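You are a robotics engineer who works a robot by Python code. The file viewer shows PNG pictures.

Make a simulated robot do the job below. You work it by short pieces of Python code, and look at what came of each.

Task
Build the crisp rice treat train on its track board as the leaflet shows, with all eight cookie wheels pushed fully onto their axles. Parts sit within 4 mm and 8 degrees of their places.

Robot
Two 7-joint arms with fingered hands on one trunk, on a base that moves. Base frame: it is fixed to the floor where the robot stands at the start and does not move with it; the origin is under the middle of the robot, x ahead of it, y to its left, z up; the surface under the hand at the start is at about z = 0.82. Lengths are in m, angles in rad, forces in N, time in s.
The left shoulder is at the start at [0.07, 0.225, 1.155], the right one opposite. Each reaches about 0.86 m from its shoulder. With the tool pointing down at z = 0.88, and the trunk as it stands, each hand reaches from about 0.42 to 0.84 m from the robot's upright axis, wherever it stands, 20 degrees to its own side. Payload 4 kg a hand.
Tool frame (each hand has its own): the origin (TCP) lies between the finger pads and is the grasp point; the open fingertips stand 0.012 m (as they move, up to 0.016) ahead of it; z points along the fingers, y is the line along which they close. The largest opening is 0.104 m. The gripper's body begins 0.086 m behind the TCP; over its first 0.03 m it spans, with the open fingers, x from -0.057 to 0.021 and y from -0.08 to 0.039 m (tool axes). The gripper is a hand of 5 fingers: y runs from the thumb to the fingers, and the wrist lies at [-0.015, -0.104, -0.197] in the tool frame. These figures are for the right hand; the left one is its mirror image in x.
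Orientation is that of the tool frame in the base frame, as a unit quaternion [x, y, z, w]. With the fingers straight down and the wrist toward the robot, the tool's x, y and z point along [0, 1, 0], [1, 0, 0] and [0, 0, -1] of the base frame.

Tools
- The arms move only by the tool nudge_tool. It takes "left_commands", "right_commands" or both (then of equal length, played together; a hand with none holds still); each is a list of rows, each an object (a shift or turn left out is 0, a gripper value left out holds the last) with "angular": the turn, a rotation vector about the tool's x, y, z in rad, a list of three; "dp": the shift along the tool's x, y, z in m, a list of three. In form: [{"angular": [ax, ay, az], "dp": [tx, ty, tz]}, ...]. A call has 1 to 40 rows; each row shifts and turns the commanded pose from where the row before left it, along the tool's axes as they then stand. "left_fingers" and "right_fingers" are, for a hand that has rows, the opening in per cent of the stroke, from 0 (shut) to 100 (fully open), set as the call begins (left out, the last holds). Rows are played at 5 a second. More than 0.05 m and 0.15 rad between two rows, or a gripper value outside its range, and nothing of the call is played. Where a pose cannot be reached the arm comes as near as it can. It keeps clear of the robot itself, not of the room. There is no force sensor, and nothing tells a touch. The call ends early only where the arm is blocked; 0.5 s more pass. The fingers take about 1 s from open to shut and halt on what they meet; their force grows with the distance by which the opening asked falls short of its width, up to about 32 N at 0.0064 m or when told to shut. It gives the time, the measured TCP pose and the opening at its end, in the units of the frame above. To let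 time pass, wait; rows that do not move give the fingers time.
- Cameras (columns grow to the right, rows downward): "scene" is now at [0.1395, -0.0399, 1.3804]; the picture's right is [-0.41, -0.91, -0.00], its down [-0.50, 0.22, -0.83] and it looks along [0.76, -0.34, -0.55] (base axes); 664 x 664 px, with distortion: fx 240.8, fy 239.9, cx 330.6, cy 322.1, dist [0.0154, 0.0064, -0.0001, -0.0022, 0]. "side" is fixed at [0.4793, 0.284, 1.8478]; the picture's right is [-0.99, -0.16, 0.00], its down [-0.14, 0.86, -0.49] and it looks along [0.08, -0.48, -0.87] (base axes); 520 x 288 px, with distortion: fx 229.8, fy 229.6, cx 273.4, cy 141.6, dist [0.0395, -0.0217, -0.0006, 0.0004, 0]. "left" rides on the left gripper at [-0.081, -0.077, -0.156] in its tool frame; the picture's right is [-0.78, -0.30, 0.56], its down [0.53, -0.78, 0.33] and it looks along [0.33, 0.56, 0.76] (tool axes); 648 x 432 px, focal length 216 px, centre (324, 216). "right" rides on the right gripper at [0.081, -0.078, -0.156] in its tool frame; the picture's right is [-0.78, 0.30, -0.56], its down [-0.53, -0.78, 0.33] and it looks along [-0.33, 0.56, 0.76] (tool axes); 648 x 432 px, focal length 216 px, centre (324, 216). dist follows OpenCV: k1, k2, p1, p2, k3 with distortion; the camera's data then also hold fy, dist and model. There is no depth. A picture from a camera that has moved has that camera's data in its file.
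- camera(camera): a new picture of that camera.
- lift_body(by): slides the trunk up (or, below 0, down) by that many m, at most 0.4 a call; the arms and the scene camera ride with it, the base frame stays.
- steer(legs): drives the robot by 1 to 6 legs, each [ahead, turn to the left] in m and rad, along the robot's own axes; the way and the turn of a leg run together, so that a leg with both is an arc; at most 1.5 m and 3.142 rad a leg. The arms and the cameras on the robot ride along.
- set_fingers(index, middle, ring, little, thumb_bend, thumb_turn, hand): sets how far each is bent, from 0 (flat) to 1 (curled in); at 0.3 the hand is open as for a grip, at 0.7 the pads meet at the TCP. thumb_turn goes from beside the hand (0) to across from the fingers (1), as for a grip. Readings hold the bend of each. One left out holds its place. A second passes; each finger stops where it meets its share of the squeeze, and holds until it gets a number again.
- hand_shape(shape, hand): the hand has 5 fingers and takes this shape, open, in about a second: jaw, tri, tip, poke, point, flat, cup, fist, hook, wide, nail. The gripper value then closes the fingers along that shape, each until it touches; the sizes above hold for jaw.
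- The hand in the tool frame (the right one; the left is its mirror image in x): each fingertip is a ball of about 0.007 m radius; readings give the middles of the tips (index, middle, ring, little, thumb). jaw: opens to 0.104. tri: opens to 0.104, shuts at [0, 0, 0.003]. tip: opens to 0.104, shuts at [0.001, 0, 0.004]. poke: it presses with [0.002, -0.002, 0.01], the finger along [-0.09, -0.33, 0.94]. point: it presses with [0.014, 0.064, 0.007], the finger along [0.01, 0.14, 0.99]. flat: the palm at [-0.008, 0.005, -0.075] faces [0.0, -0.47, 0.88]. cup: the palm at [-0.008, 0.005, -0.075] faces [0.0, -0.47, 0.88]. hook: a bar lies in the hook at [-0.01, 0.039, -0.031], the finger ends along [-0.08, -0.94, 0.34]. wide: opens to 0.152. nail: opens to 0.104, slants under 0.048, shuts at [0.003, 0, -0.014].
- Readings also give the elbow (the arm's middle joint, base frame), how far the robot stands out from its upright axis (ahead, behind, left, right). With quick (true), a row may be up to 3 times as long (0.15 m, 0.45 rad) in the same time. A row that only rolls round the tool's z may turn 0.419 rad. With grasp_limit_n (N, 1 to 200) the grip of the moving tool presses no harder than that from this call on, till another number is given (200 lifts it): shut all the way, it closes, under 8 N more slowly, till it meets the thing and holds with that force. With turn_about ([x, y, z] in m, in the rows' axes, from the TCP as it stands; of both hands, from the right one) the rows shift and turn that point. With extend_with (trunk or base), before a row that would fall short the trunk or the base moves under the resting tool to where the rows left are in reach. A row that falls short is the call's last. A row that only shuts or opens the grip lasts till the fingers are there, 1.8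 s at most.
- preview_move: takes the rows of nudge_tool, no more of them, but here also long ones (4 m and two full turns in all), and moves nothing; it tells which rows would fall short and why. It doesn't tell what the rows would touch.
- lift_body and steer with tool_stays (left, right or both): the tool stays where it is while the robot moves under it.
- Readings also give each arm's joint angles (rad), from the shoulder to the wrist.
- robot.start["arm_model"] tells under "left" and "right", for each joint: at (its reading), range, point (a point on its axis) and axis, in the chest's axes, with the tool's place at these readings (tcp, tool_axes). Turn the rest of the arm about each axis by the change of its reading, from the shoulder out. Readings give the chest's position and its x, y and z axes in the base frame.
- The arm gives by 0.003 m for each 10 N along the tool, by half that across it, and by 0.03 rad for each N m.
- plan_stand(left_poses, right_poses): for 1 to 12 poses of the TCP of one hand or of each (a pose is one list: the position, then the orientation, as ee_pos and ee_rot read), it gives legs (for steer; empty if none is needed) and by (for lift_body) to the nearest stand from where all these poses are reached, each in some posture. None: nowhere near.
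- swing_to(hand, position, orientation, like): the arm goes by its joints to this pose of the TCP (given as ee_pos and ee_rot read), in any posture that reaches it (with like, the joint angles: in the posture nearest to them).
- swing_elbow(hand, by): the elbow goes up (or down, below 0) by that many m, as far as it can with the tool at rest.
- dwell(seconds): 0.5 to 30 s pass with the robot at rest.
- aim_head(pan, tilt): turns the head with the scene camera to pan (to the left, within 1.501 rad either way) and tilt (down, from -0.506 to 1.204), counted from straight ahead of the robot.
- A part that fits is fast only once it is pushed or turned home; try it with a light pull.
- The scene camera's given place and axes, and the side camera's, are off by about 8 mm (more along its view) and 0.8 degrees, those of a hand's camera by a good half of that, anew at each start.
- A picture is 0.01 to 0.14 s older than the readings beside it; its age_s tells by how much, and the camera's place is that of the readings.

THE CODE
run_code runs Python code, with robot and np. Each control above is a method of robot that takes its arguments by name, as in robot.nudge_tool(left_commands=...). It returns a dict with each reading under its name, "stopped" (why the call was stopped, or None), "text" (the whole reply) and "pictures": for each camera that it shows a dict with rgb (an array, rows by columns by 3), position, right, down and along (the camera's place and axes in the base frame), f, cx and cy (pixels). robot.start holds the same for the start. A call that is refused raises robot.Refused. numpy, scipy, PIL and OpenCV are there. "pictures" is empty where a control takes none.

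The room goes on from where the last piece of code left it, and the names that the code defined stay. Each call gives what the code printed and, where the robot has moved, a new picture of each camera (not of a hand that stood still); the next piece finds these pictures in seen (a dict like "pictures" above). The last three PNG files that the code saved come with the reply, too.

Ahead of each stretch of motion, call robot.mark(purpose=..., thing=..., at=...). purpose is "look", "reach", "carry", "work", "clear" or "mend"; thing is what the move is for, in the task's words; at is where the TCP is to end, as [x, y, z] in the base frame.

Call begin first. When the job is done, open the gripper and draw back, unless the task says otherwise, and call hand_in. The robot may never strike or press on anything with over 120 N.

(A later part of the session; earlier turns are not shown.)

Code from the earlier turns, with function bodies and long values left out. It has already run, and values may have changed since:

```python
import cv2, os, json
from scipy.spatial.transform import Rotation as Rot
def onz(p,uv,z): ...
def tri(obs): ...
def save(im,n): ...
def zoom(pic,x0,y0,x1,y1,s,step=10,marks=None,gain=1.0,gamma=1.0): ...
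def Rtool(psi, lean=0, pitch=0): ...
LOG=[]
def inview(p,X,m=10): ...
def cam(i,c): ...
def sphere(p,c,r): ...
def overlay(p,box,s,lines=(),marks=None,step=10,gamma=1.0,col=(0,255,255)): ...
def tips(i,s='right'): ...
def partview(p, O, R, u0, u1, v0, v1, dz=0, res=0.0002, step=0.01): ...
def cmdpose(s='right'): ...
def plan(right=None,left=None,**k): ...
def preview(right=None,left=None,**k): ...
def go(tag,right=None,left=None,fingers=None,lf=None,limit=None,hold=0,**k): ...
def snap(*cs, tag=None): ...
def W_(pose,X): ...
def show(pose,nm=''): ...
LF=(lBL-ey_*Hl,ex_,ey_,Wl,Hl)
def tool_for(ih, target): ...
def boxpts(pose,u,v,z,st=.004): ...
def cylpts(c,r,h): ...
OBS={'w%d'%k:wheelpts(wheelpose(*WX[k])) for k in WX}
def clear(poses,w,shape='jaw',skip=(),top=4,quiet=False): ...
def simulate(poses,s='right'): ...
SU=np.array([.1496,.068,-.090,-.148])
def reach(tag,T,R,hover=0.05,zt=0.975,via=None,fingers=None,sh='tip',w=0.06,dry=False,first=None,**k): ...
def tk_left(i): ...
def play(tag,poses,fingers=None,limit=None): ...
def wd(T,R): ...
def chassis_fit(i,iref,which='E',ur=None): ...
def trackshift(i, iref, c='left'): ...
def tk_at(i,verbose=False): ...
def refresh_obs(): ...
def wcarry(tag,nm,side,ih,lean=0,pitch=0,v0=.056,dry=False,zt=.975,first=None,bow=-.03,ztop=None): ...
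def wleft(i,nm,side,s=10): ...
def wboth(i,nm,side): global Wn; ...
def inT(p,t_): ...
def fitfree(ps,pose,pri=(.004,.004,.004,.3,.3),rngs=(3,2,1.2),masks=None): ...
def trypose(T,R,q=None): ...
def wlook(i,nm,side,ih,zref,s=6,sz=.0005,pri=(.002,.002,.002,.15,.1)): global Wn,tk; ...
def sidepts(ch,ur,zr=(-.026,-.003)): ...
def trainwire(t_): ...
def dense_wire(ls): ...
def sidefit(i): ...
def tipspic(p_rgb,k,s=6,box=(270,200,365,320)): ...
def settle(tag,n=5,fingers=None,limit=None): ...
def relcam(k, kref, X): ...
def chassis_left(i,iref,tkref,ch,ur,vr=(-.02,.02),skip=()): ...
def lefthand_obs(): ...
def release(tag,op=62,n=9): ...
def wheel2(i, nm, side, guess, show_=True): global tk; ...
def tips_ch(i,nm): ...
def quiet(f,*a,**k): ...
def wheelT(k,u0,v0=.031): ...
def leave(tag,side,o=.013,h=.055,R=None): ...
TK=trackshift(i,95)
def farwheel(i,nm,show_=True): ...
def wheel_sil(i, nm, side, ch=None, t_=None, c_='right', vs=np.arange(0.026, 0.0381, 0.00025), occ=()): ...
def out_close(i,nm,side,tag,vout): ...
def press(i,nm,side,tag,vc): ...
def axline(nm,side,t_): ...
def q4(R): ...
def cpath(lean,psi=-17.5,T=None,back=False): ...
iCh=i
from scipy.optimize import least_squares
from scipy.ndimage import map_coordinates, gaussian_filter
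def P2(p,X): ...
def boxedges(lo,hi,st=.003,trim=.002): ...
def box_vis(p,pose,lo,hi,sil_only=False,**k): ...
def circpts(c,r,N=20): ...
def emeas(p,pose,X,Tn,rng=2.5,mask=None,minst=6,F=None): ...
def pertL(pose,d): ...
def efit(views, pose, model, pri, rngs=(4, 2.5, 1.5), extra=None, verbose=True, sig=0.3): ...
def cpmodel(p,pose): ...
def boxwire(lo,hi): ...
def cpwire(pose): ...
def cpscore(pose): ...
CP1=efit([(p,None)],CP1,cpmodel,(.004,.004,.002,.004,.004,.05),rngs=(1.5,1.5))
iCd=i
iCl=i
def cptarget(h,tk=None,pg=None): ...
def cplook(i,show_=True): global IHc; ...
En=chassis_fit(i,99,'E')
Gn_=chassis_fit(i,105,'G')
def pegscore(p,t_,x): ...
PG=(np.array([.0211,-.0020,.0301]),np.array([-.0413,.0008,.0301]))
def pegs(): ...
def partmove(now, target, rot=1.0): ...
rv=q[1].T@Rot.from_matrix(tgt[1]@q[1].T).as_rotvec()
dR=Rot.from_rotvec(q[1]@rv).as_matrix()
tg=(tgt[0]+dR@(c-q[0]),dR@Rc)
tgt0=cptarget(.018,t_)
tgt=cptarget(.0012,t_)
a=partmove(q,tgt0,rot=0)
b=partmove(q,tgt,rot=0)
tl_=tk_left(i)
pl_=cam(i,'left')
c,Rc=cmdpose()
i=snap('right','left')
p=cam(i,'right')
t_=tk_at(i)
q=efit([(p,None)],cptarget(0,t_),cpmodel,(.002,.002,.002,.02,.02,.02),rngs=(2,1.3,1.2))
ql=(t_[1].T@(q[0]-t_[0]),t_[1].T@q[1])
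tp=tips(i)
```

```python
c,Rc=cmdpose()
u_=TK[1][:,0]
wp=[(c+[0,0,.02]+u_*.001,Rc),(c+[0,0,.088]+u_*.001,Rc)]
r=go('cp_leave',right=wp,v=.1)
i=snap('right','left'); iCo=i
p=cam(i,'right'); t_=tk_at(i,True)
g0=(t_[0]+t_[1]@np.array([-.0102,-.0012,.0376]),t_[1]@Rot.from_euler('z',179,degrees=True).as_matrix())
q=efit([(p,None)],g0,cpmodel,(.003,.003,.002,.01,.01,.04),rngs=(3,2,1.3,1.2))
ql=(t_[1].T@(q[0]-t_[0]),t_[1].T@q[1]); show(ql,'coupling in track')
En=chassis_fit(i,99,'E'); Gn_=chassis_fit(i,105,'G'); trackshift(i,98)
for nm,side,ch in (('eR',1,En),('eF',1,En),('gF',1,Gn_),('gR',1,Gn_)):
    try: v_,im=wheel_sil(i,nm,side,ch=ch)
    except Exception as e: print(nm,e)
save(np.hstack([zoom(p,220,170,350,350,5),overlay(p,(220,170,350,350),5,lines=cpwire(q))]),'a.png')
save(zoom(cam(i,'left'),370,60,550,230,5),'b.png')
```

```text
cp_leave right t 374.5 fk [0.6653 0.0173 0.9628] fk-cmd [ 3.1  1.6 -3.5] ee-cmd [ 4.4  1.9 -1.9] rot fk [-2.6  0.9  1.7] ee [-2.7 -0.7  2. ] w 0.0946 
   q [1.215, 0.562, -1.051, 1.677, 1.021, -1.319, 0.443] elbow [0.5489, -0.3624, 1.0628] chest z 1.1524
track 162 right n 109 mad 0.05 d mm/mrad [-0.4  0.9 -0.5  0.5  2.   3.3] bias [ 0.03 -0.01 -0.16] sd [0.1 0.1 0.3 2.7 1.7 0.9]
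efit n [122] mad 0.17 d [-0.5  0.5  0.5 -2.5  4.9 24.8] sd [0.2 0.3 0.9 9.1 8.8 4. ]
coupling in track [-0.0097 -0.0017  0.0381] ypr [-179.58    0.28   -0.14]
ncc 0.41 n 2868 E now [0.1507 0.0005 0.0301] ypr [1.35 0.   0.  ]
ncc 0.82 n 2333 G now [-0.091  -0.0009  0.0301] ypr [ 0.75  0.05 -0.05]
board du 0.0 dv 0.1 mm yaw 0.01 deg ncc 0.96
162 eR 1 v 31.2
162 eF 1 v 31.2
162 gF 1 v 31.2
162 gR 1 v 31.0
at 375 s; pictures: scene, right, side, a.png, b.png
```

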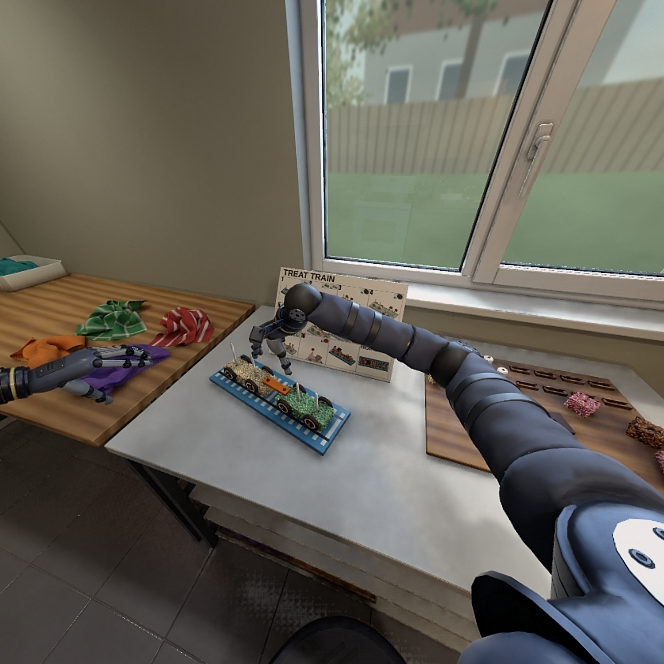

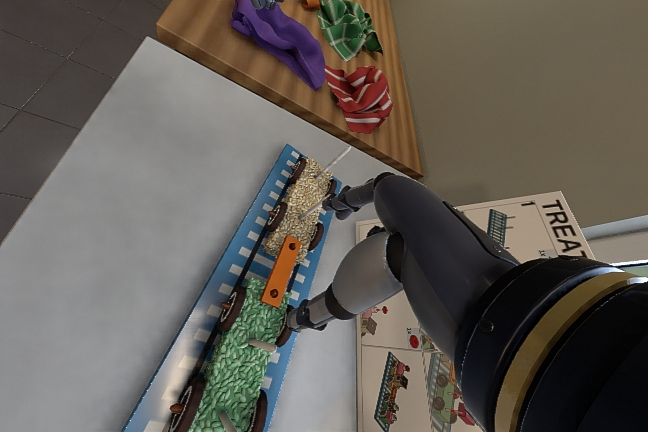

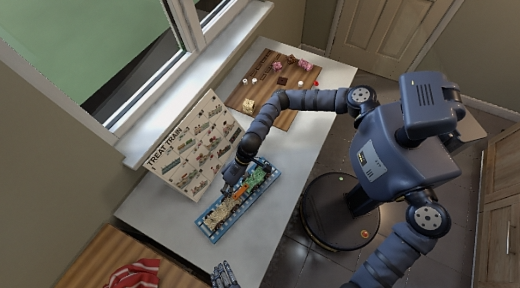

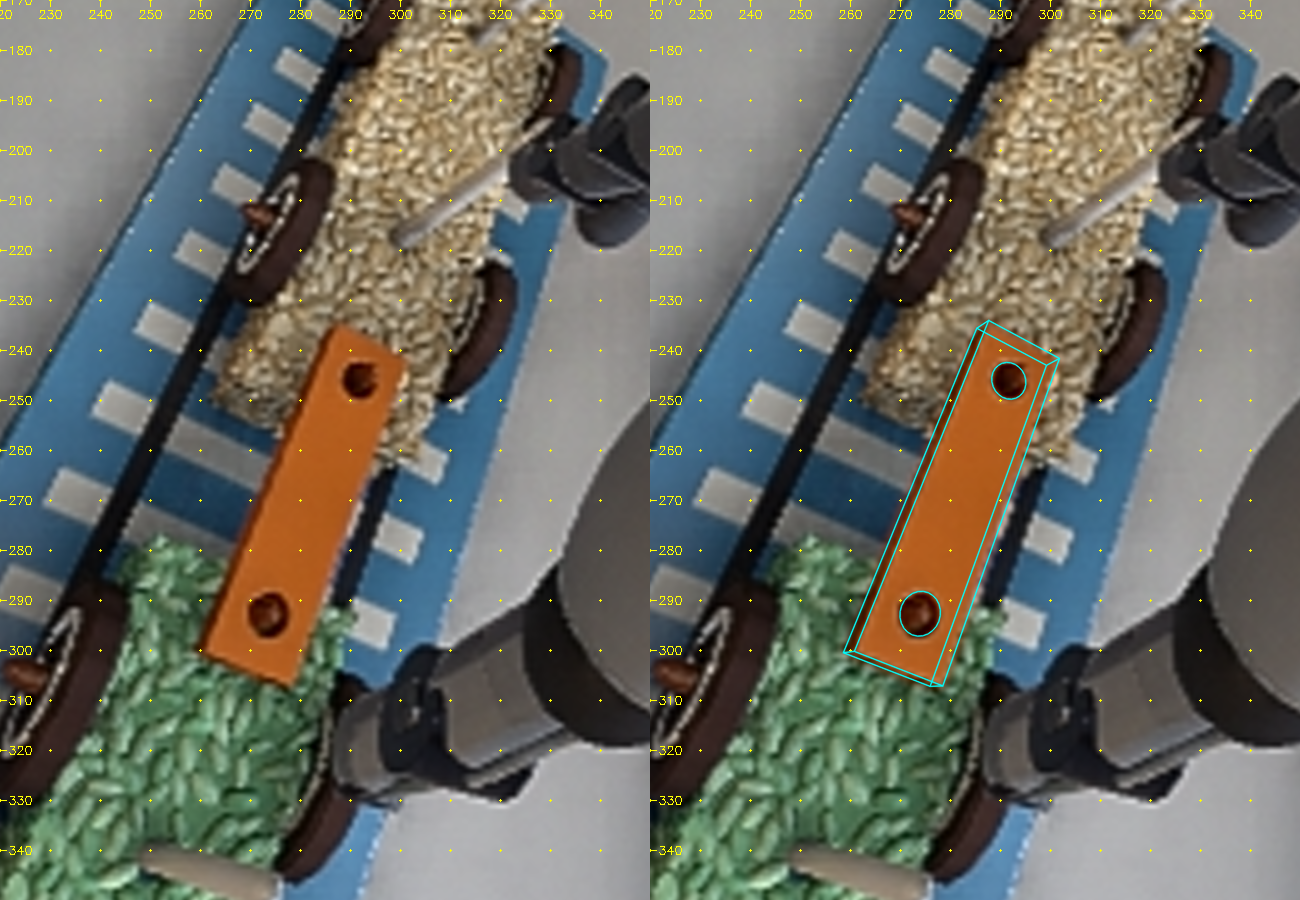

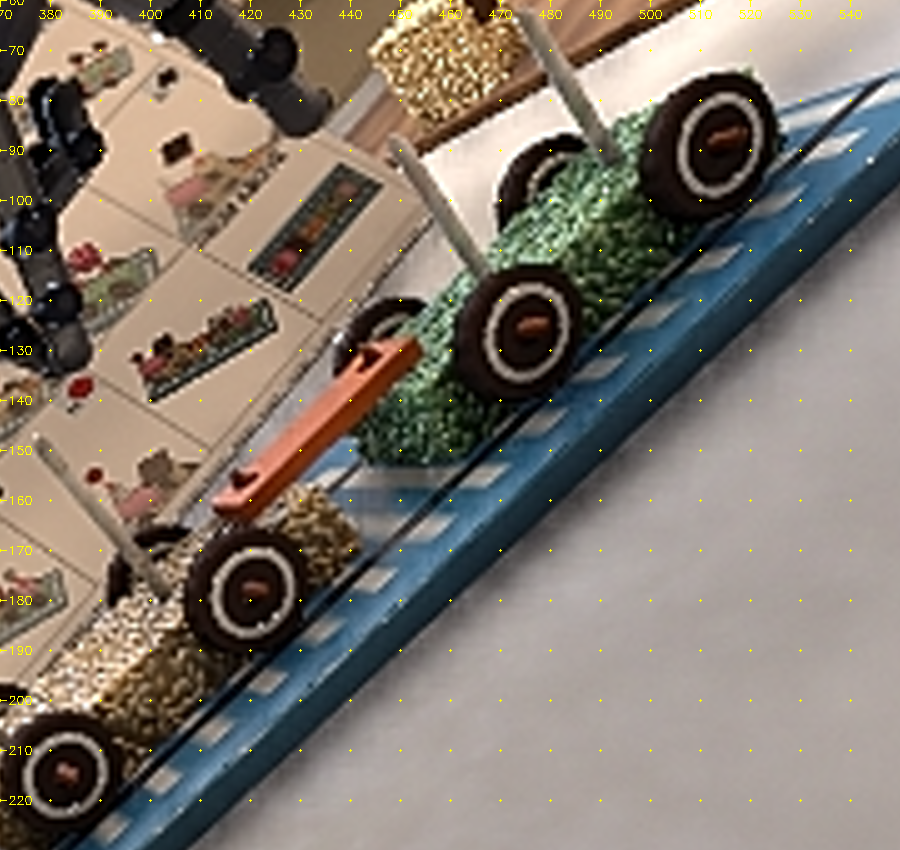

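```python
ETK=En; GTK=Gn_; CPTK=ql
OBS['coupling']=boxpts((TK[0]+TK[1]@ql[0],TK[1]@ql[1]),(-.042,.042),(-.011,.011),(-.008,0))
save(np.hstack([zoom(cam(iCh,'right'),80,120,260,280,5),zoom(cam(iCd,'right'),45,75,265,275,4)]),'a.png')
bc=np.array([.465,-.83,.85]); L_=[]
for k in range(len(LOG)):
    for c_ in ('right','scene'):
        try: p=cam(k,c_)
        except Exception: continue
        if inview(p,bc,20) and np.linalg.norm(p['position']-bc)<.72: L_.append((round(np.linalg.norm(p['position']-bc),2),k,c_,np.round(P2(p,bc)[0]),np.round(p['position'],3)))
L_.sort(key=lambda a:a[0])
for a in L_[:50]: print(a)
```

```text
(np.float64(0.16), 151, 'right', array([162., 163.]), array([ 0.439, -0.752,  0.987]))
(np.float64(0.16), 152, 'right', array([161., 159.]), array([ 0.439, -0.749,  0.983]))
(np.float64(0.16), 154, 'right', array([165., 160.]), array([ 0.44 , -0.749,  0.985]))
(np.float64(0.16), 155, 'right', array([163., 159.]), array([ 0.439, -0.749,  0.986]))
(np.float64(0.18), 156, 'right', array([162., 181.]), array([ 0.439, -0.75 ,  1.012]))
(np.float64(0.2), 150, 'right', array([175., 194.]), array([ 0.446, -0.751,  1.029]))
(np.float64(0.37), 8, 'right', array([421., 170.]), array([ 0.256, -0.562,  0.998]))
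(np.float64(0.37), 9, 'right', array([422., 171.]), array([ 0.256, -0.562,  0.997]))
(np.float64(0.4), 5, 'right', array([393., 190.]), array([ 0.258, -0.559,  1.054]))
(np.float64(0.4), 7, 'right', array([393., 189.]), array([ 0.258, -0.56 ,  1.054]))
(np.float64(0.45), 10, 'right', array([360., 206.]), array([ 0.257, -0.561,  1.138]))
(np.float64(0.46), 114, 'right', array([550., 391.]), array([ 0.493, -0.408,  1.033]))
(np.float64(0.46), 115, 'right', array([550., 390.]), array([ 0.493, -0.409,  1.033]))
(np.float64(0.48), 113, 'right', array([510., 374.]), array([ 0.495, -0.407,  1.079]))
(np.float64(0.52), 3, 'right', array([345., 218.]), array([ 0.243, -0.538,  1.219]))
(np.float64(0.66), 0, 'right', array([420., 310.]), array([ 0.274, -0.322,  1.219]))
at 375 s; pictures: a.png
```

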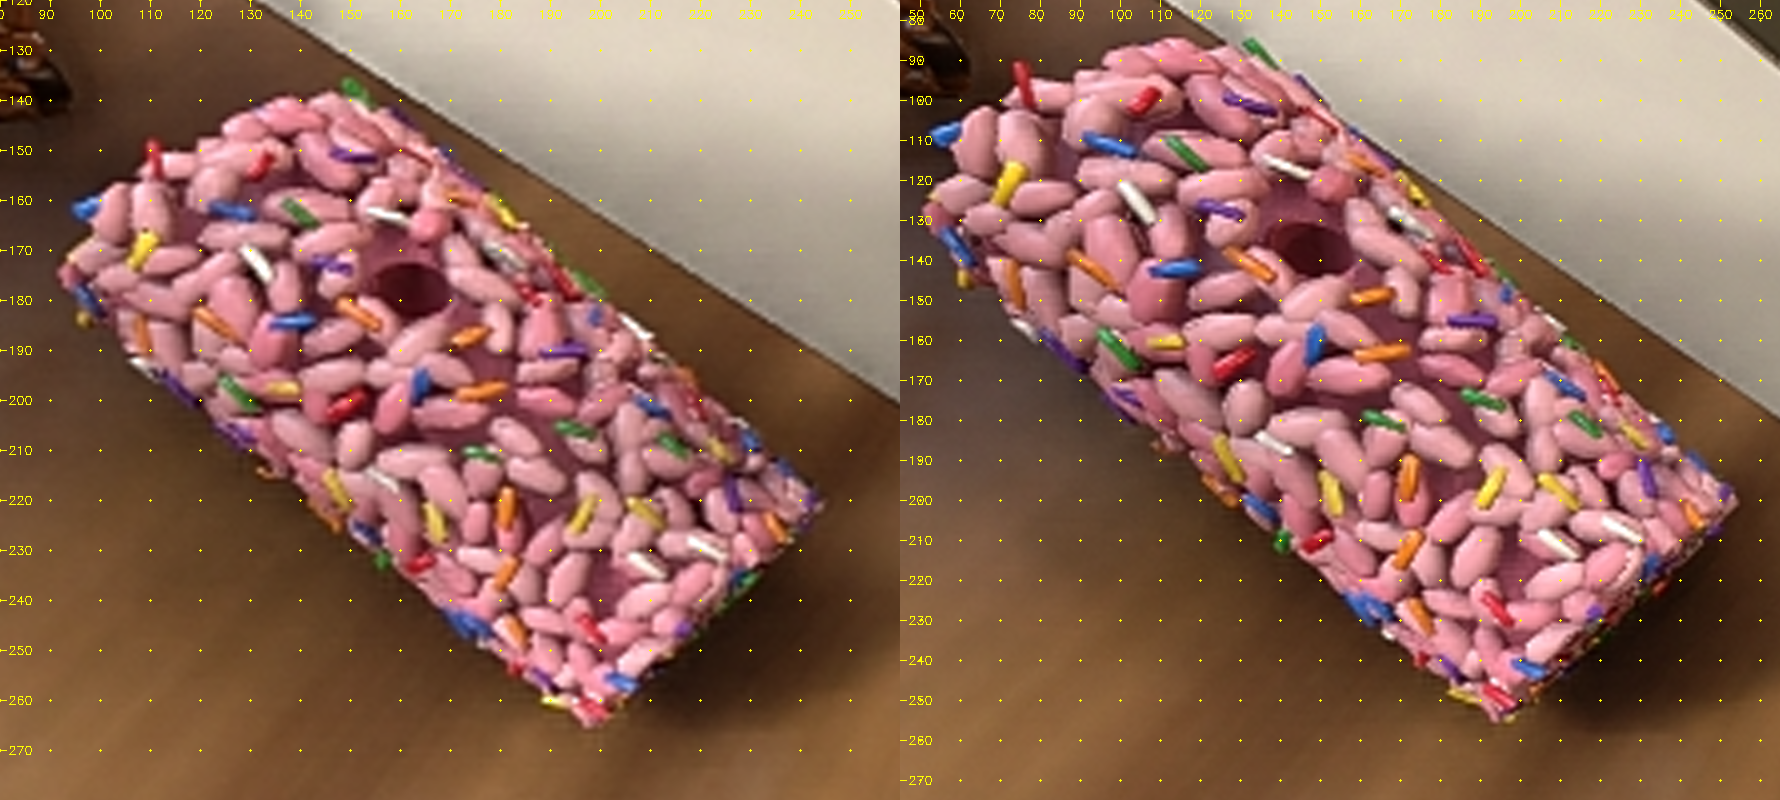

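```python
ims=[]
for k,c_,h,s in ((114,'right',50,5),(113,'right',50,5),(0,'scene',25,10),(3,'scene',25,10),(1,'scene',25,10),(2,'scene',25,10)):
    try:
        p=cam(k,c_); u,v=P2(p,bc)[0].astype(int); u=min(max(u,h),p['rgb'].shape[1]-h); v=min(max(v,h),p['rgb'].shape[0]-h)
        ims.append(zoom(p,u-h,v-h,u+h,v+h,s,gamma=.8))
    except Exception as e: print(k,e)
save(np.vstack([np.hstack(ims[:3]),np.hstack(ims[3:6])]),'a.png')
p=cam(iCo,'right'); save(zoom(cam(124,'right'),380,190,520,432,4),'b.png')
print(type(LF), getattr(LF,'shape',None))
```

```text
<class 'tuple'> None
at 375 s; pictures: a.png, b.png
```

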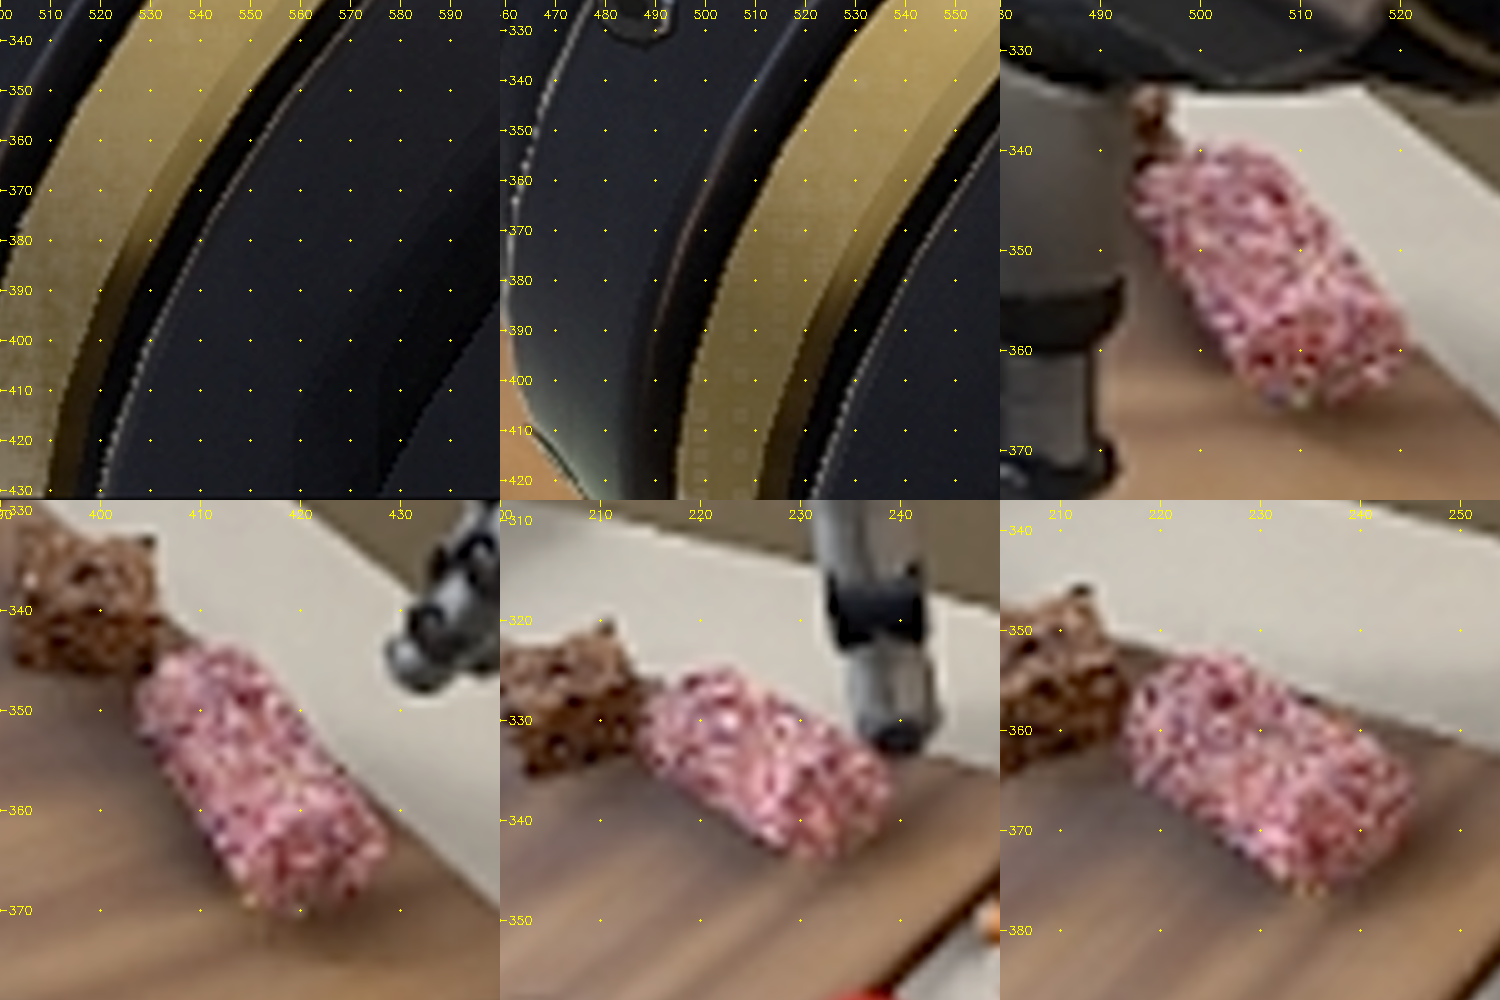

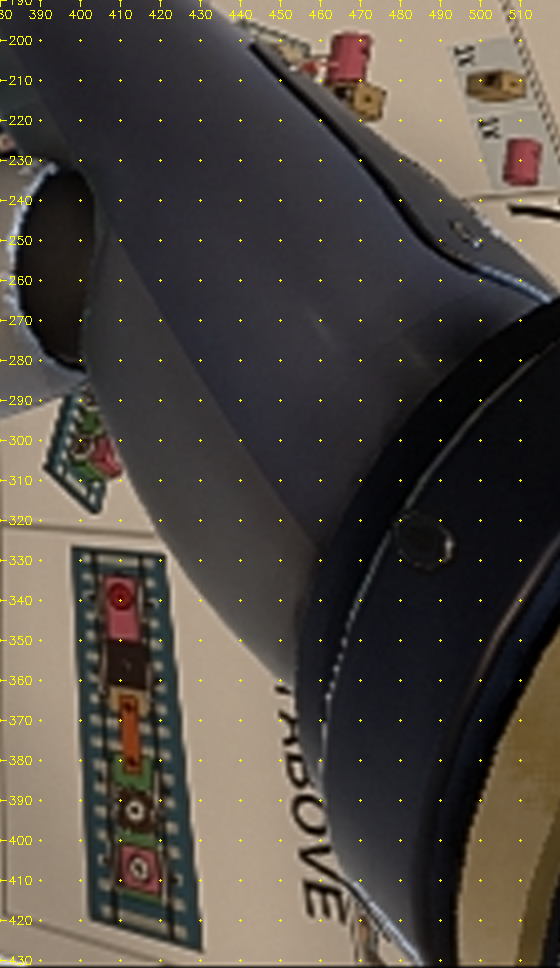

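```python
def shiftcam(p,d):
    q=dict(p); q['position']=p['position']+np.asarray(d); return q
pA=cam(iCh,'right'); pB=cam(iCd,'right')
qB=efit([(pB,None)],CP1,cpmodel,(.004,.004,.002,.004,.004,.05)); pB=shiftcam(pB,CP1[0]-qB[0]); print(CP1[0]-qB[0])
# sparse stereo on the boiler, board and brown cube between the hover and the low picture
def gray(p): return cv2.cvtColor(p['rgb'],cv2.COLOR_RGB2GRAY).astype(np.float32)
def sweep(pA,pB,X0,zs,half=.005,st=.0006,nrm=None):
    # X0: pixel in A; horizontal patch swept in height; returns best 3D point, ncc, and off-epipolar shift
    FA=gaussian_filter(pA['rgb'].astype(np.float32),(.5,.5,0)); FB=gaussian_filter(pB['rgb'].astype(np.float32),(.7,.7,0))
    g=np.arange(-half,half+1e-9,st); G=np.stack(np.meshgrid(g,g),-1).reshape(-1,2); out=[]
    def S(F,uv): 
        v=np.stack([map_coordinates(F[...,c],[uv[:,1],uv[:,0]],order=1,mode='nearest') for c in range(3)],-1); v=v-v.mean(0); return v.ravel()/(np.linalg.norm(v)+1e-6)
    for uv in X0:
        best=(-1,)
        for z in zs:
            x=onz(pA,uv,z); Pp=np.c_[x[:2]+G,np.full(len(G),z)]; a=S(FA,P2(pA,Pp)); ub=P2(pB,Pp); s=a@S(FB,ub)
            if s>best[0]: best=(s,x,a,ub)
        s,x,a,ub=best
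        from scipy.optimize import minimize
        r_=minimize(lambda d:-a@S(FB,ub+d),[0,0],method='Nelder-Mead',options=dict(xatol=.02,fatol=1e-4,initial_simplex=[[0,0],[.5,0],[0,.5]]))
        out.append((np.array(uv,float),P2(pB,x)[0]+r_.x,-r_.fun))
    return out
pts=[(u,v) for u in range(115,240,9) for v in range(150,255,9) if cv2.pointPolygonTest(np.array([[108,170],[145,148],[233,220],[198,250]],np.float32),(float(u),float(v)),False)>0]
M=sweep(pA,pB,pts,np.arange(.85,.876,.002))
XS_=[];RS=[]
for a,b,s in M:
    if s>.9:
        x=tri([(pA,a),(pB,b)]); x=x[0] if isinstance(x,tuple) else x
        XS_.append(x); RS.append(P2(pB,x)[0]-b)
XS_=np.array(XS_); print(len(pts),len(XS_),np.round(np.mean(RS,0),2))
import matplotlib
```

```text
efit n [125] mad 0.10 d [-0.6  1.2  0.1 -0.5 -0.5 -2.1] sd [0.2 0.2 0.4 3.8 3.7 2.7]
[ 0.0014  0.0002 -0.0001]
62 59 [-0.42  0.04]
Traceback (most recent call last):
  File "code243", line 31, in <module>
    import matplotlib
ModuleNotFoundError: No module named 'matplotlib'
at 375 s; pictures: none, as the robot has not moved
```

```python
def cylres(x,P_):
    c=np.array([x[0],x[1],x[2]]); a=np.array([np.cos(x[3]),np.sin(x[3]),0]); d=P_-c; d=d-np.outer(d@a,a); return np.linalg.norm(d,axis=1)-x[4]
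s=least_squares(lambda x:np.r_[cylres(x,XS_)/.001,((x[0]-.465)*np.cos(x[3])+(x[1]+.83)*np.sin(x[3]))/.001],[.465,-.83,.849,np.radians(-17),.02],loss='soft_l1',x_scale=[.001]*3+[.01,.001])
print(np.round(s.x,4),np.degrees(s.x[3]),np.std(cylres(s.x,XS_)))
def pinkness(p):
    r=p['rgb'].astype(np.float32); return (r[...,2]-r[...,1])/(r.sum(-1)+20)   # pink has blue>=green, wood has blue<<green
def cylsil(p,pose,u0,u1,r,N=48):
    a=np.linspace(0,2*np.pi,N,endpoint=False)
    X=np.vstack([np.c_[np.full(N,u),r*np.cos(a),r*np.sin(a)] for u in (u0,u1)])
    uv=P2(p,W_(pose,X)); h=cv2.convexHull(uv.astype(np.float32),returnPoints=False).ravel(); return uv[h]
def contour_of(p,box,thr=-.02):
    m=(gaussian_filter(pinkness(p),.8)>thr).astype(np.uint8); z=np.zeros_like(m); z[box[1]:box[3],box[0]:box[2]]=1; m*=z
    m=cv2.morphologyEx(m,cv2.MORPH_CLOSE,np.ones((5,5),np.uint8)); m=cv2.morphologyEx(m,cv2.MORPH_OPEN,np.ones((5,5),np.uint8))
    cs,_=cv2.findContours(m,cv2.RETR_EXTERNAL,cv2.CHAIN_APPROX_NONE); return max(cs,key=cv2.contourArea)[:,0].astype(float)
cA=contour_of(pA,(85,125,255,275)); cB=contour_of(pB,(48,78,262,265))
def bpose(x): return (np.array(x[:3]),Rot.from_euler('z',x[3]).as_matrix())
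def silres(x):
    o=[]
    for p,c_ in ((pA,cA[::3]),(pB,cB[::3])):
        h=cylsil(p,bpose(x),-x[5]/2,x[5]/2,x[4]).astype(np.float32)
        o+= [cv2.pointPolygonTest(h,(float(a),float(b)),True)-.5 for a,b in c_]
    return np.array(o)
for fixz in (True,False):
    f=lambda x:np.r_[silres(x),((x[2]-x[4]-.828)/.0001 if fixz else 0),cylres(x,XS_)/.001*(0 if fixz else 1)]
    s2=least_squares(f,[.465,-.83,.848,np.radians(-17),.02,.072],loss='soft_l1',x_scale=[.001]*3+[.01,.001,.001],diff_step=None,jac='3-point') if False else least_squares(lambda y:f(np.array([.465,-.83,.848,np.radians(-17),.02,.072])+(y-1)*np.array([.1]*3+[1,.1,.1])),np.ones(6),loss='soft_l1',diff_step=1e-3)
    xb=np.array([.465,-.83,.848,np.radians(-17),.02,.072])+(s2.x-1)*np.array([.1]*3+[1,.1,.1])
    print(fixz,np.round(xb,4),np.degrees(xb[3]),np.median(abs(silres(xb))),'stereo resid',np.round(np.mean(cylres(xb,XS_)),4))
    hA=tri([(pA,(161.7,177.6)),(pB,(148.3,136.5))]); print(hA)
    b=bpose(xb)
    for p,uv in ((pA,(161.7,177.6)),(pB,(148.3,136.5))):
        for dz in (-.003,-.0015): print('   hole local',np.round((onz(p,uv,xb[2]+xb[4]+dz)-b[0])@b[1]*1e3,1))
def drawuv(img,box,s,uv,col):
    cv2.polylines(img,[np.round((np.asarray(uv)-box[:2]+.5)*s).astype(np.int32)],True,col,1,cv2.LINE_AA); return img
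bx=np.array((80,120,260,280)); im=np.ascontiguousarray(zoom(pA,*bx,5)); drawuv(im,bx,5,cA,(255,255,0)); drawuv(im,bx,5,cylsil(pA,b,-xb[5]/2,xb[5]/2,xb[4]),(0,255,255))
bx=np.array((45,75,265,275)); im2=np.ascontiguousarray(zoom(pB,*bx,4)); drawuv(im2,bx,4,cB,(255,255,0)); drawuv(im2,bx,4,cylsil(pB,b,-xb[5]/2,xb[5]/2,xb[4]),(0,255,255))
save(np.hstack([im,im2]),'a.png')
```

```text
[ 0.4669 -0.8271  0.8507 -9.9893  0.0214] -572.3442258997825 0.000677624690292899
True [ 0.4606 -0.8229  0.851  -0.5453  0.023   0.0814] -31.241341560056355 1.46933429171541 stereo resid -0.0018
(array([ 0.4725, -0.8308,  0.8692]), [array([ 0.8 , -0.11]), array([-1.09,  0.05])])
   hole local [13.8  0.5 20. ]
   hole local [13.1  1.  21.5]
   hole local [13.1 -0.2 20. ]
   hole local [12.2  0.5 21.5]
False [ 0.4608 -0.824   0.8488 -0.5457  0.0233  0.0826] -31.26467985805623 1.438417203904613 stereo resid -0.0001
(array([ 0.4725, -0.8308,  0.8692]), [array([ 0.8 , -0.11]), array([-1.09,  0.05])])
   hole local [13.7  0.6 20.3]
   hole local [13.1  1.1 21.8]
   hole local [13.4 -0.2 20.3]
   hole local [12.5  0.4 21.8]
at 375 s; pictures: a.png
```

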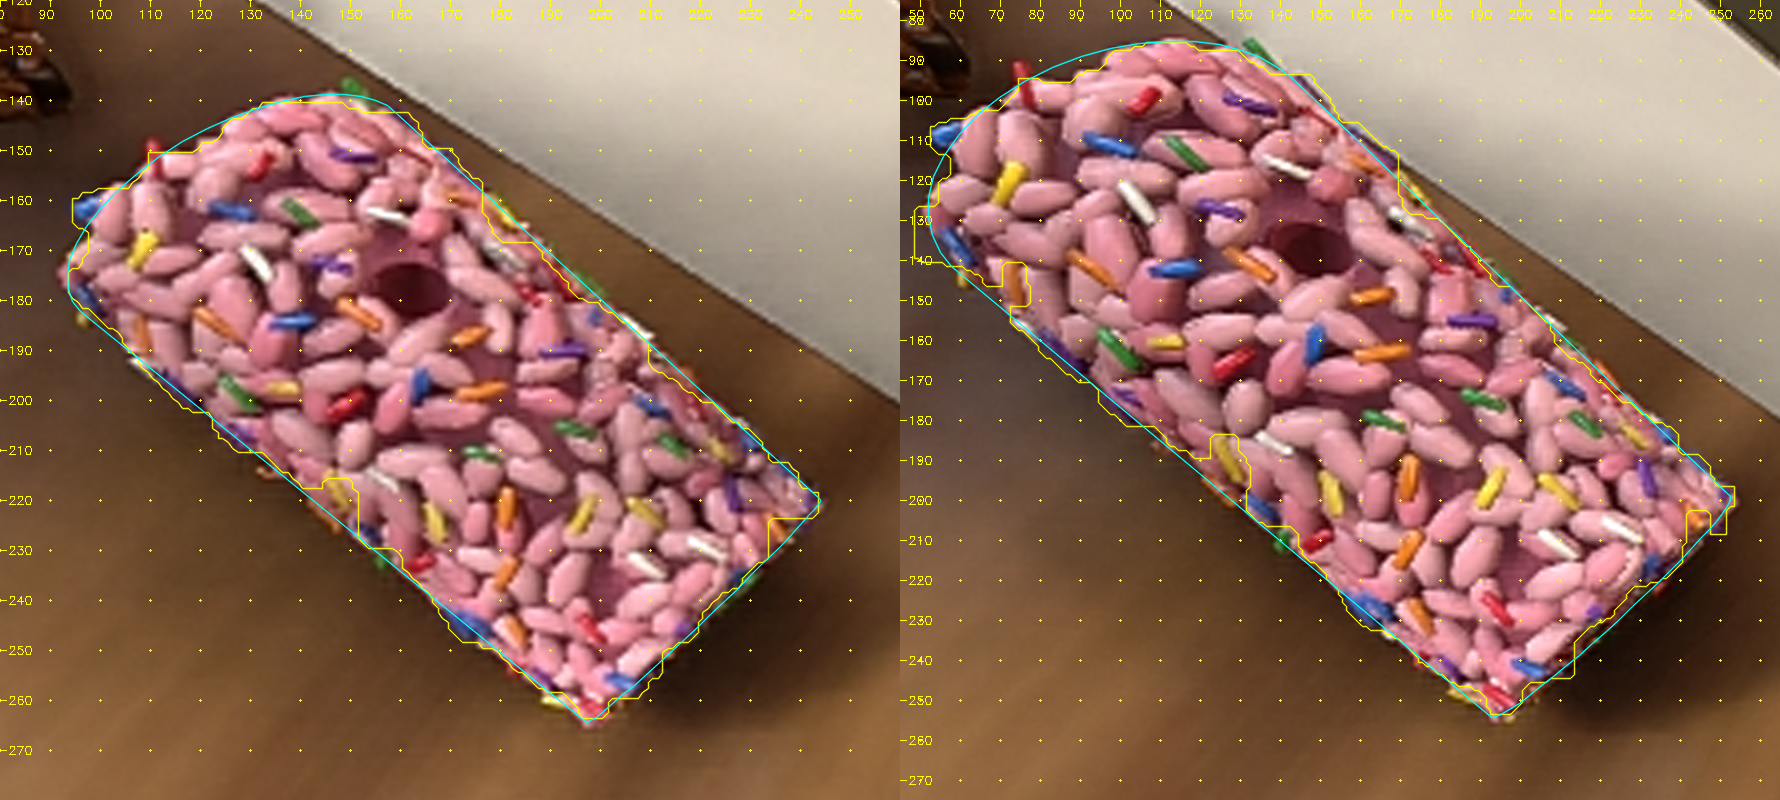

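```python
BO0=(np.array([.4607,-.8236,.849]),Rot.from_euler('z',-31.25,degrees=True).as_matrix())
BD=dict(L=.040,r=.0215,hu=.0132)
ims=[]
for k,c_,ctr,h,s in ((iCh,'right',(.55,-.855,.85),80,3),(iCl,'right',(.55,-.855,.85),80,3),(3,'scene',(.55,-.855,.85),20,12),(2,'scene',(.55,-.855,.85),20,12),(59,'right',(.625,-.782,.85),60,4),(58,'right',(.625,-.782,.85),60,4),(83,'right',(.625,-.782,.85),60,4),(3,'scene',(.625,-.782,.85),20,12)):
    p=cam(k,c_); u,v=P2(p,np.array(ctr))[0].astype(int); print(k,c_,u,v,np.round(p['position'],3)); u=min(max(u,h),p['rgb'].shape[1]-h); v=min(max(v,h),p['rgb'].shape[0]-h)
    ims.append(zoom(p,u-h,v-h,u+h,v+h,s,gamma=.7,step=20 if h>30 else 10))
save(np.vstack([np.hstack(ims[:4]),np.hstack(ims[4:8])]),'a.png')
```

```text
150 right 24 114 [ 0.446 -0.751  1.029]
156 right -12 84 [ 0.439 -0.75   1.012]
3 scene 398 339 [ 0.197 -0.225  1.383]
2 scene 207 355 [ 0.109 -0.285  1.383]
59 right 223 383 [ 0.527 -0.73   0.936]
58 right 168 357 [ 0.526 -0.73   0.982]
83 right 53 363 [ 0.591 -0.742  0.941]
3 scene 368 338 [ 0.197 -0.225  1.383]
at 375 s; pictures: a.png
```

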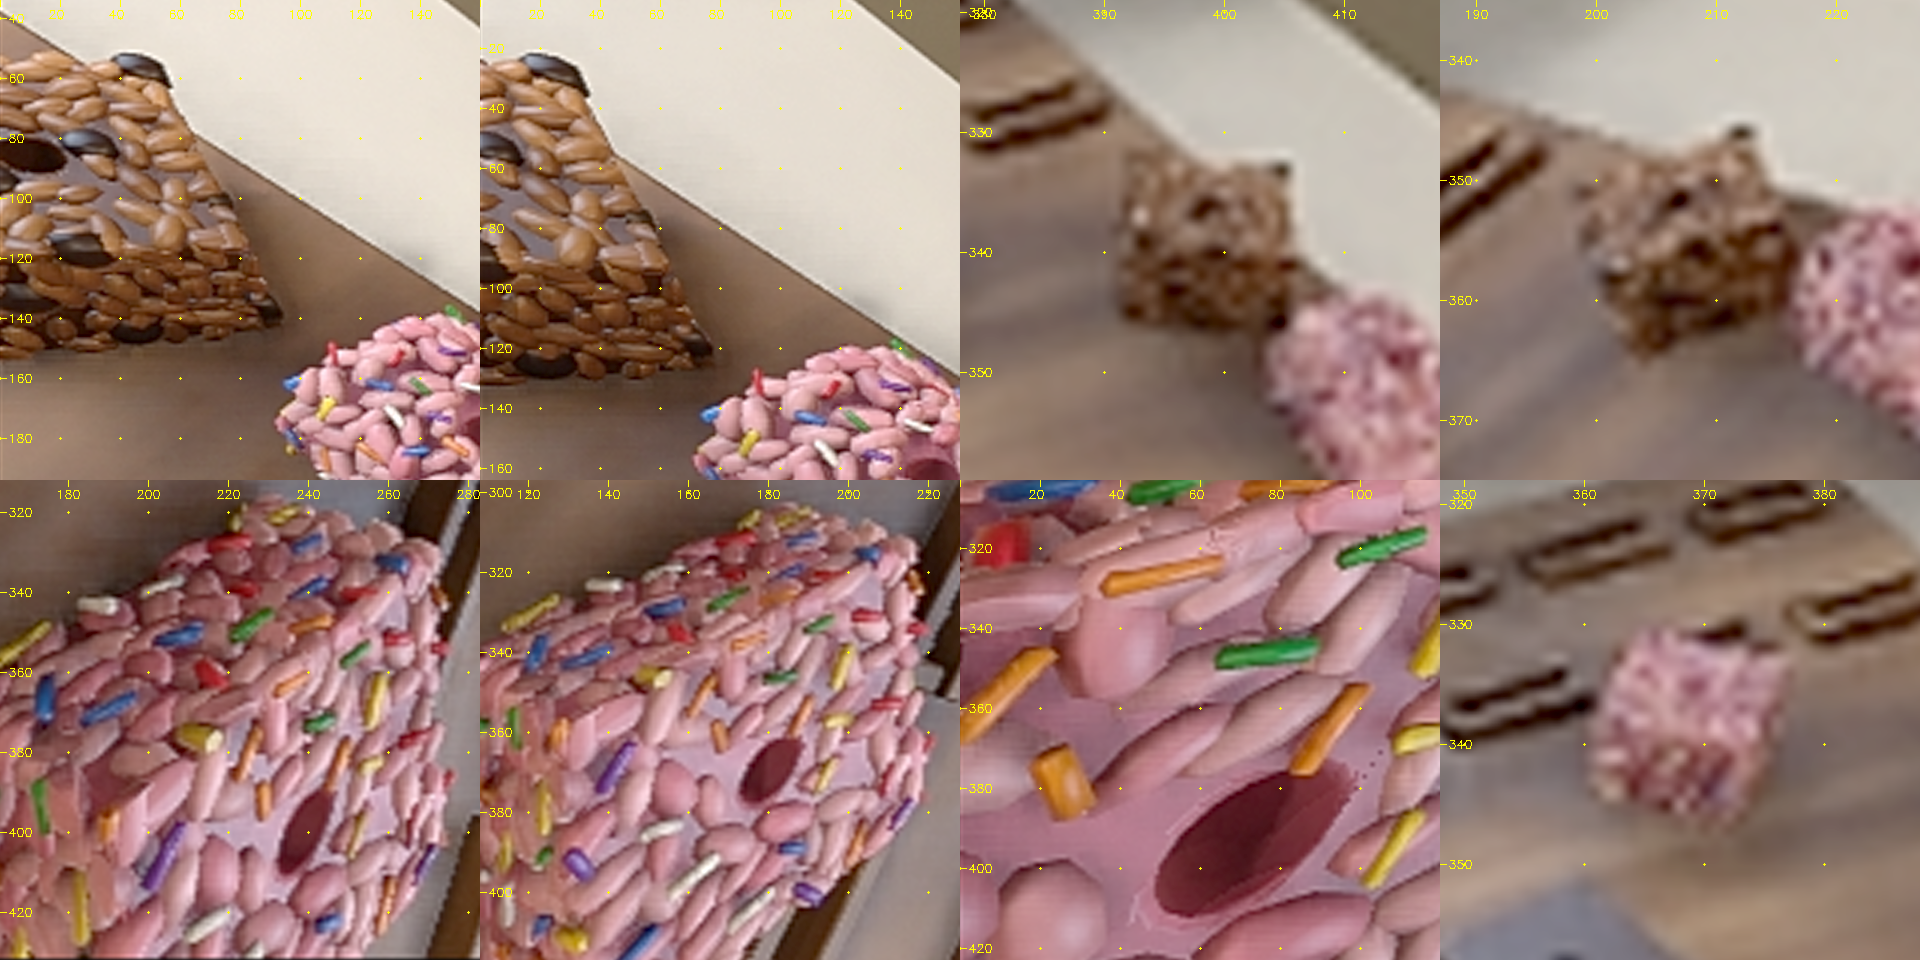

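```python
hp=tri([(cam(59,'right'),(239.3,399.5)),(cam(58,'right'),(180.8,369.3)),(cam(83,'right'),(73.5,393.5))]); print(hp)
hb=tri([(cam(iCh,'right'),(10,85.7)),(cam(3,'scene'),(398.6,336.3)),(cam(2,'scene'),(207,351.6))]); print(hb)
zt_=hp[0][2]
hb0=onz(pA,(10,85.7),zt_); print('brown on pink height',hb0)
I3=np.eye(3)
ims=[partview(cam(58,'right'),hp[0],I3,-.045,.045,-.045,.045),partview(pA,hb0,I3,-.045,.045,-.045,.045),partview(cam(3,'scene'),hb0,I3,-.045,.045,-.045,.045),partview(cam(3,'scene'),hp[0],I3,-.045,.045,-.045,.045)]
save(np.vstack([np.hstack(ims[:2]),np.hstack(ims[2:])]),'a.png')
print([np.round(onz(pA,uv,.828),4) for uv in ((93,141),(0,153))])
```

```text
(array([ 0.6288, -0.7865,  0.8587]), [array([-0.18,  0.11]), array([0.35, 0.35]), array([-0.24, -0.96])])
(array([ 0.5572, -0.8671,  0.8564]), [array([3.68, 0.65]), array([ 0.12, -0.16]), array([-0.48,  0.27])])
brown on pink height [ 0.5569 -0.8651  0.8587]
[array([ 0.527 , -0.8643,  0.828 ]), array([ 0.5594, -0.8357,  0.828 ])]
at 375 s; pictures: a.png
```

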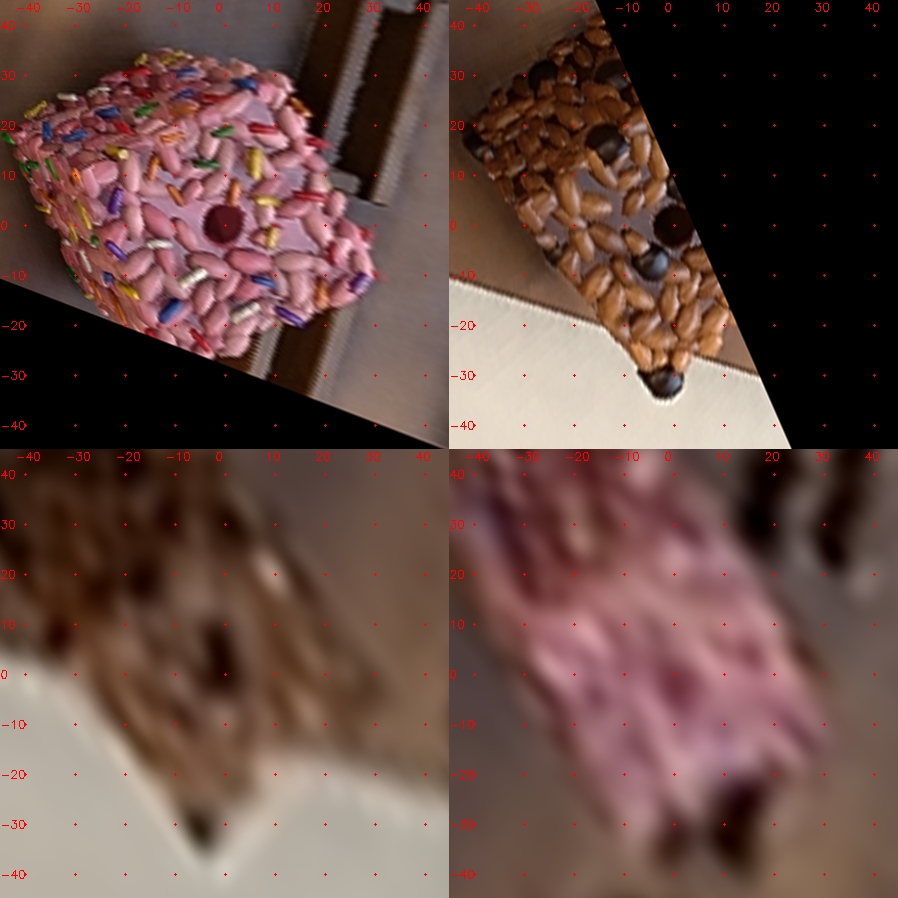

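```python
def yawp(p,hd): return (np.array(p,float),Rot.from_euler('z',hd,degrees=True).as_matrix())
PK0=yawp((.6288,-.7865,.8585),26); BR0=yawp((.557,-.8651,.8585),39.5)
OBS['pink']=boxpts(PK0,(-.023,.023),(-.023,.023),(-.03,.001)); OBS['brown']=boxpts(BR0,(-.023,.023),(-.023,.023),(-.03,.001))
a=np.linspace(0,2*np.pi,32,endpoint=False)
XB=np.vstack([np.c_[np.full(32,u),.022*np.cos(a),.022*np.sin(a)] for u in np.linspace(-.04,.04,21)]+[np.c_[np.full(32,u),r*np.cos(a),r*np.sin(a)] for u in (-.04,.04) for r in (.005,.01,.015,.019)])
OBS['boiler']=W_(BO0,XB)
OBS['ring']=cylpts(np.array([.379,-.706,.818]),.016,.014) if False else W_(yawp((.379,-.706,.8315),0),np.vstack([circpts((0,0,z),r,24)[0] for z in (0,-.006) for r in (.008,.016)]))
c,Rc=cmdpose()
for lean in (0,10,20):
    Rg_=Rtool(-31.25,lean); Tg=BO0[0]+[0,0,.002]-Rg_@np.array([-.0005,0,.0035])
    print('== lean',lean,np.round(Tg,4))
    clear([(Tg+[0,0,h],Rg_) for h in (0,.02,.04)],.096,'tri',skip=('boiler',))
    wp=[(np.r_[c[:2]+[0,-.01],.98],Rc),(np.array([.66,-.36,.985]),Rtool(12,lean/2)),(np.array([.56,-.68,.97]),Rtool(-22,lean)),(np.r_[Tg[:2],.94],Rg_),(Tg+[0,0,.05],Rg_),(Tg,Rg_)]
    simulate(plan(wp,blend=.025)['right']); preview(wp,blend=.025)
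```

```text
== lean 0 [ 0.461  -0.8232  0.8545]
clear mm [('brown', 9.4, 1), ('ring', 73.9, 14), ('pink', 96.9, 1), ('m3', 114.1, 13)]
ik err 0.0000 margin 0.10 [ 1.43  2.39 -1.91  1.56  1.6  -0.5   0.15] elbow z 1.18
25 rows: every row is in reach
right fingertips at the last pose, as now bent (base frame): [[0.515, -0.841, 0.848], [0.505, -0.857, 0.848], [0.445, -0.839, 0.907], [0.437, -0.848, 0.914], [0.416, -0.792, 0.85]]
== lean 10 [ 0.4613 -0.8227  0.8544]
clear mm [('brown', 9.2, 4), ('ring', 73.8, 14), ('pink', 95.0, 1), ('m3', 108.9, 12)]
ik err 0.0000 margin 0.12 [ 1.16  2.32 -1.9   1.66  1.18 -0.38  0.65] elbow z 1.23
25 rows: every row is in reach
right fingertips at the last pose, as now bent (base frame): [[0.514, -0.841, 0.846], [0.505, -0.856, 0.849], [0.45, -0.829, 0.91], [0.443, -0.837, 0.919], [0.416, -0.791, 0.85]]
== lean 20 [ 0.4616 -0.8222  0.8541]
clear mm [('brown', 8.7, 4), ('ring', 72.5, 13), ('pink', 90.4, 0), ('m3', 98.7, 12)]
ik err 0.0000 margin 0.15 [ 1.1   2.29 -1.88  1.74  0.79 -0.53  0.98] elbow z 1.24
25 rows: every row is in reach
right fingertips at the last pose, as now bent (base frame): [[0.514, -0.841, 0.844], [0.505, -0.856, 0.851], [0.455, -0.82, 0.912], [0.449, -0.826, 0.922], [0.416, -0.791, 0.85]]
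at 375 s; pictures: scene, side
```

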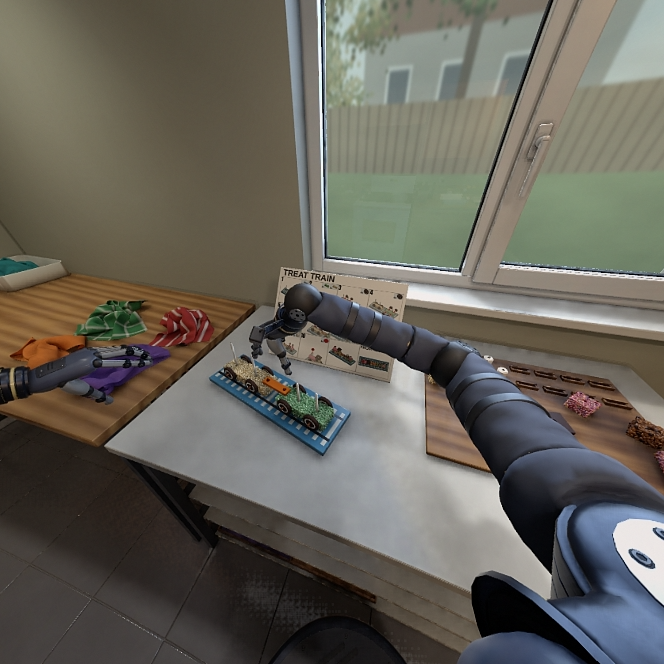

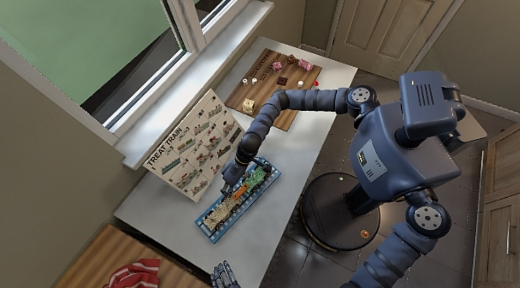

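```python
def TKp(tk,u,v,z,yaw=0): return (tk[0]+tk[1]@np.array([u,v,z]),tk[1]@Rot.from_euler('z',yaw,degrees=True).as_matrix())
Rg_=Rtool(-31.25,0); Tg=BO0[0]+[0,0,.003]-Rg_@np.array([-.0005,0,.0035])
ihB=(Rg_.T@(BO0[0]-Tg),Rg_.T@BO0[1])
ps=[tool_for(ihB,TKp(TK,SU[0]-BD['hu'],0,.0301+.021+h)) for h in (0,.02,.04,.06,.08,.1)]
for w in (.08,.092): clear(ps,w,'tri',top=6)
for T_,R_ in (ps[0],ps[-1]): print(round(wd(T_,R_),3),trypose(T_,R_)[:3])
c,Rc=cmdpose()
first=[(np.r_[c[:2]+[0,-.01],.98],Rc)]; via=[(np.array([.66,-.36,.985]),Rtool(12)),(np.array([.56,-.68,.965]),Rtool(-22))]
robot.mark(purpose='reach',thing='pink boiler',at=[float(x) for x in Tg])
Th=Tg-[.003,.001,0]
reach('bo_reach',Th,Rg_,hover=.05,first=first,via=via,sh='tri',w=.096)
i=snap('right'); iBh=i
```

```text
clear mm [('s1', 3.6, 13), ('s0', 7.6, 15), ('engine', 15.1, 14), ('on_eF-1', 21.1, 5), ('on_eF1', 23.6, 2), ('on_eR1', 25.2, 14)]
clear mm [('s1', -2.4, 13), ('s0', 7.6, 15), ('engine', 15.1, 14), ('on_eR1', 22.0, 14), ('on_eR-1', 23.8, 14), ('on_eF-1', 25.1, 5)]
0.603 (array([ 1.3036,  0.1088, -1.1679,  0.8228,  1.0747, -1.0062,  0.0803]), np.float64(7.23926239934227e-07), np.float64(0.5102388789390399))
0.601 (array([ 1.4774,  0.1192, -1.1821,  0.8432,  1.1806, -1.1423,  0.1041]), np.float64(7.379241906832854e-07), np.float64(0.5206236076648013))
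23 rows
clear mm [('boiler', 24.8, 2), ('s2', 38.5, 14), ('brown', 39.7, 2), ('s3', 46.8, 14)]
ik err 0.0000 margin 0.10 [ 1.4   2.45 -1.75  1.59  1.63 -0.64  0.11] elbow z 1.19
bo_reach right t 379.7 fk [ 0.4619 -0.8224  0.9019] fk-cmd [ 3.8  2.2 -3.6] ee-cmd [ 3.6  2.4 -4.6] rot fk [1.8 3.1 0.8] ee [0.8 2.7 1.1] w 0.0946 
   q [1.251, 2.417, -1.782, 1.595, 1.751, -0.51, 0.106] elbow [0.1209, -0.6311, 1.2207] chest z 1.1518
at 380 s; pictures: scene, right, side
```

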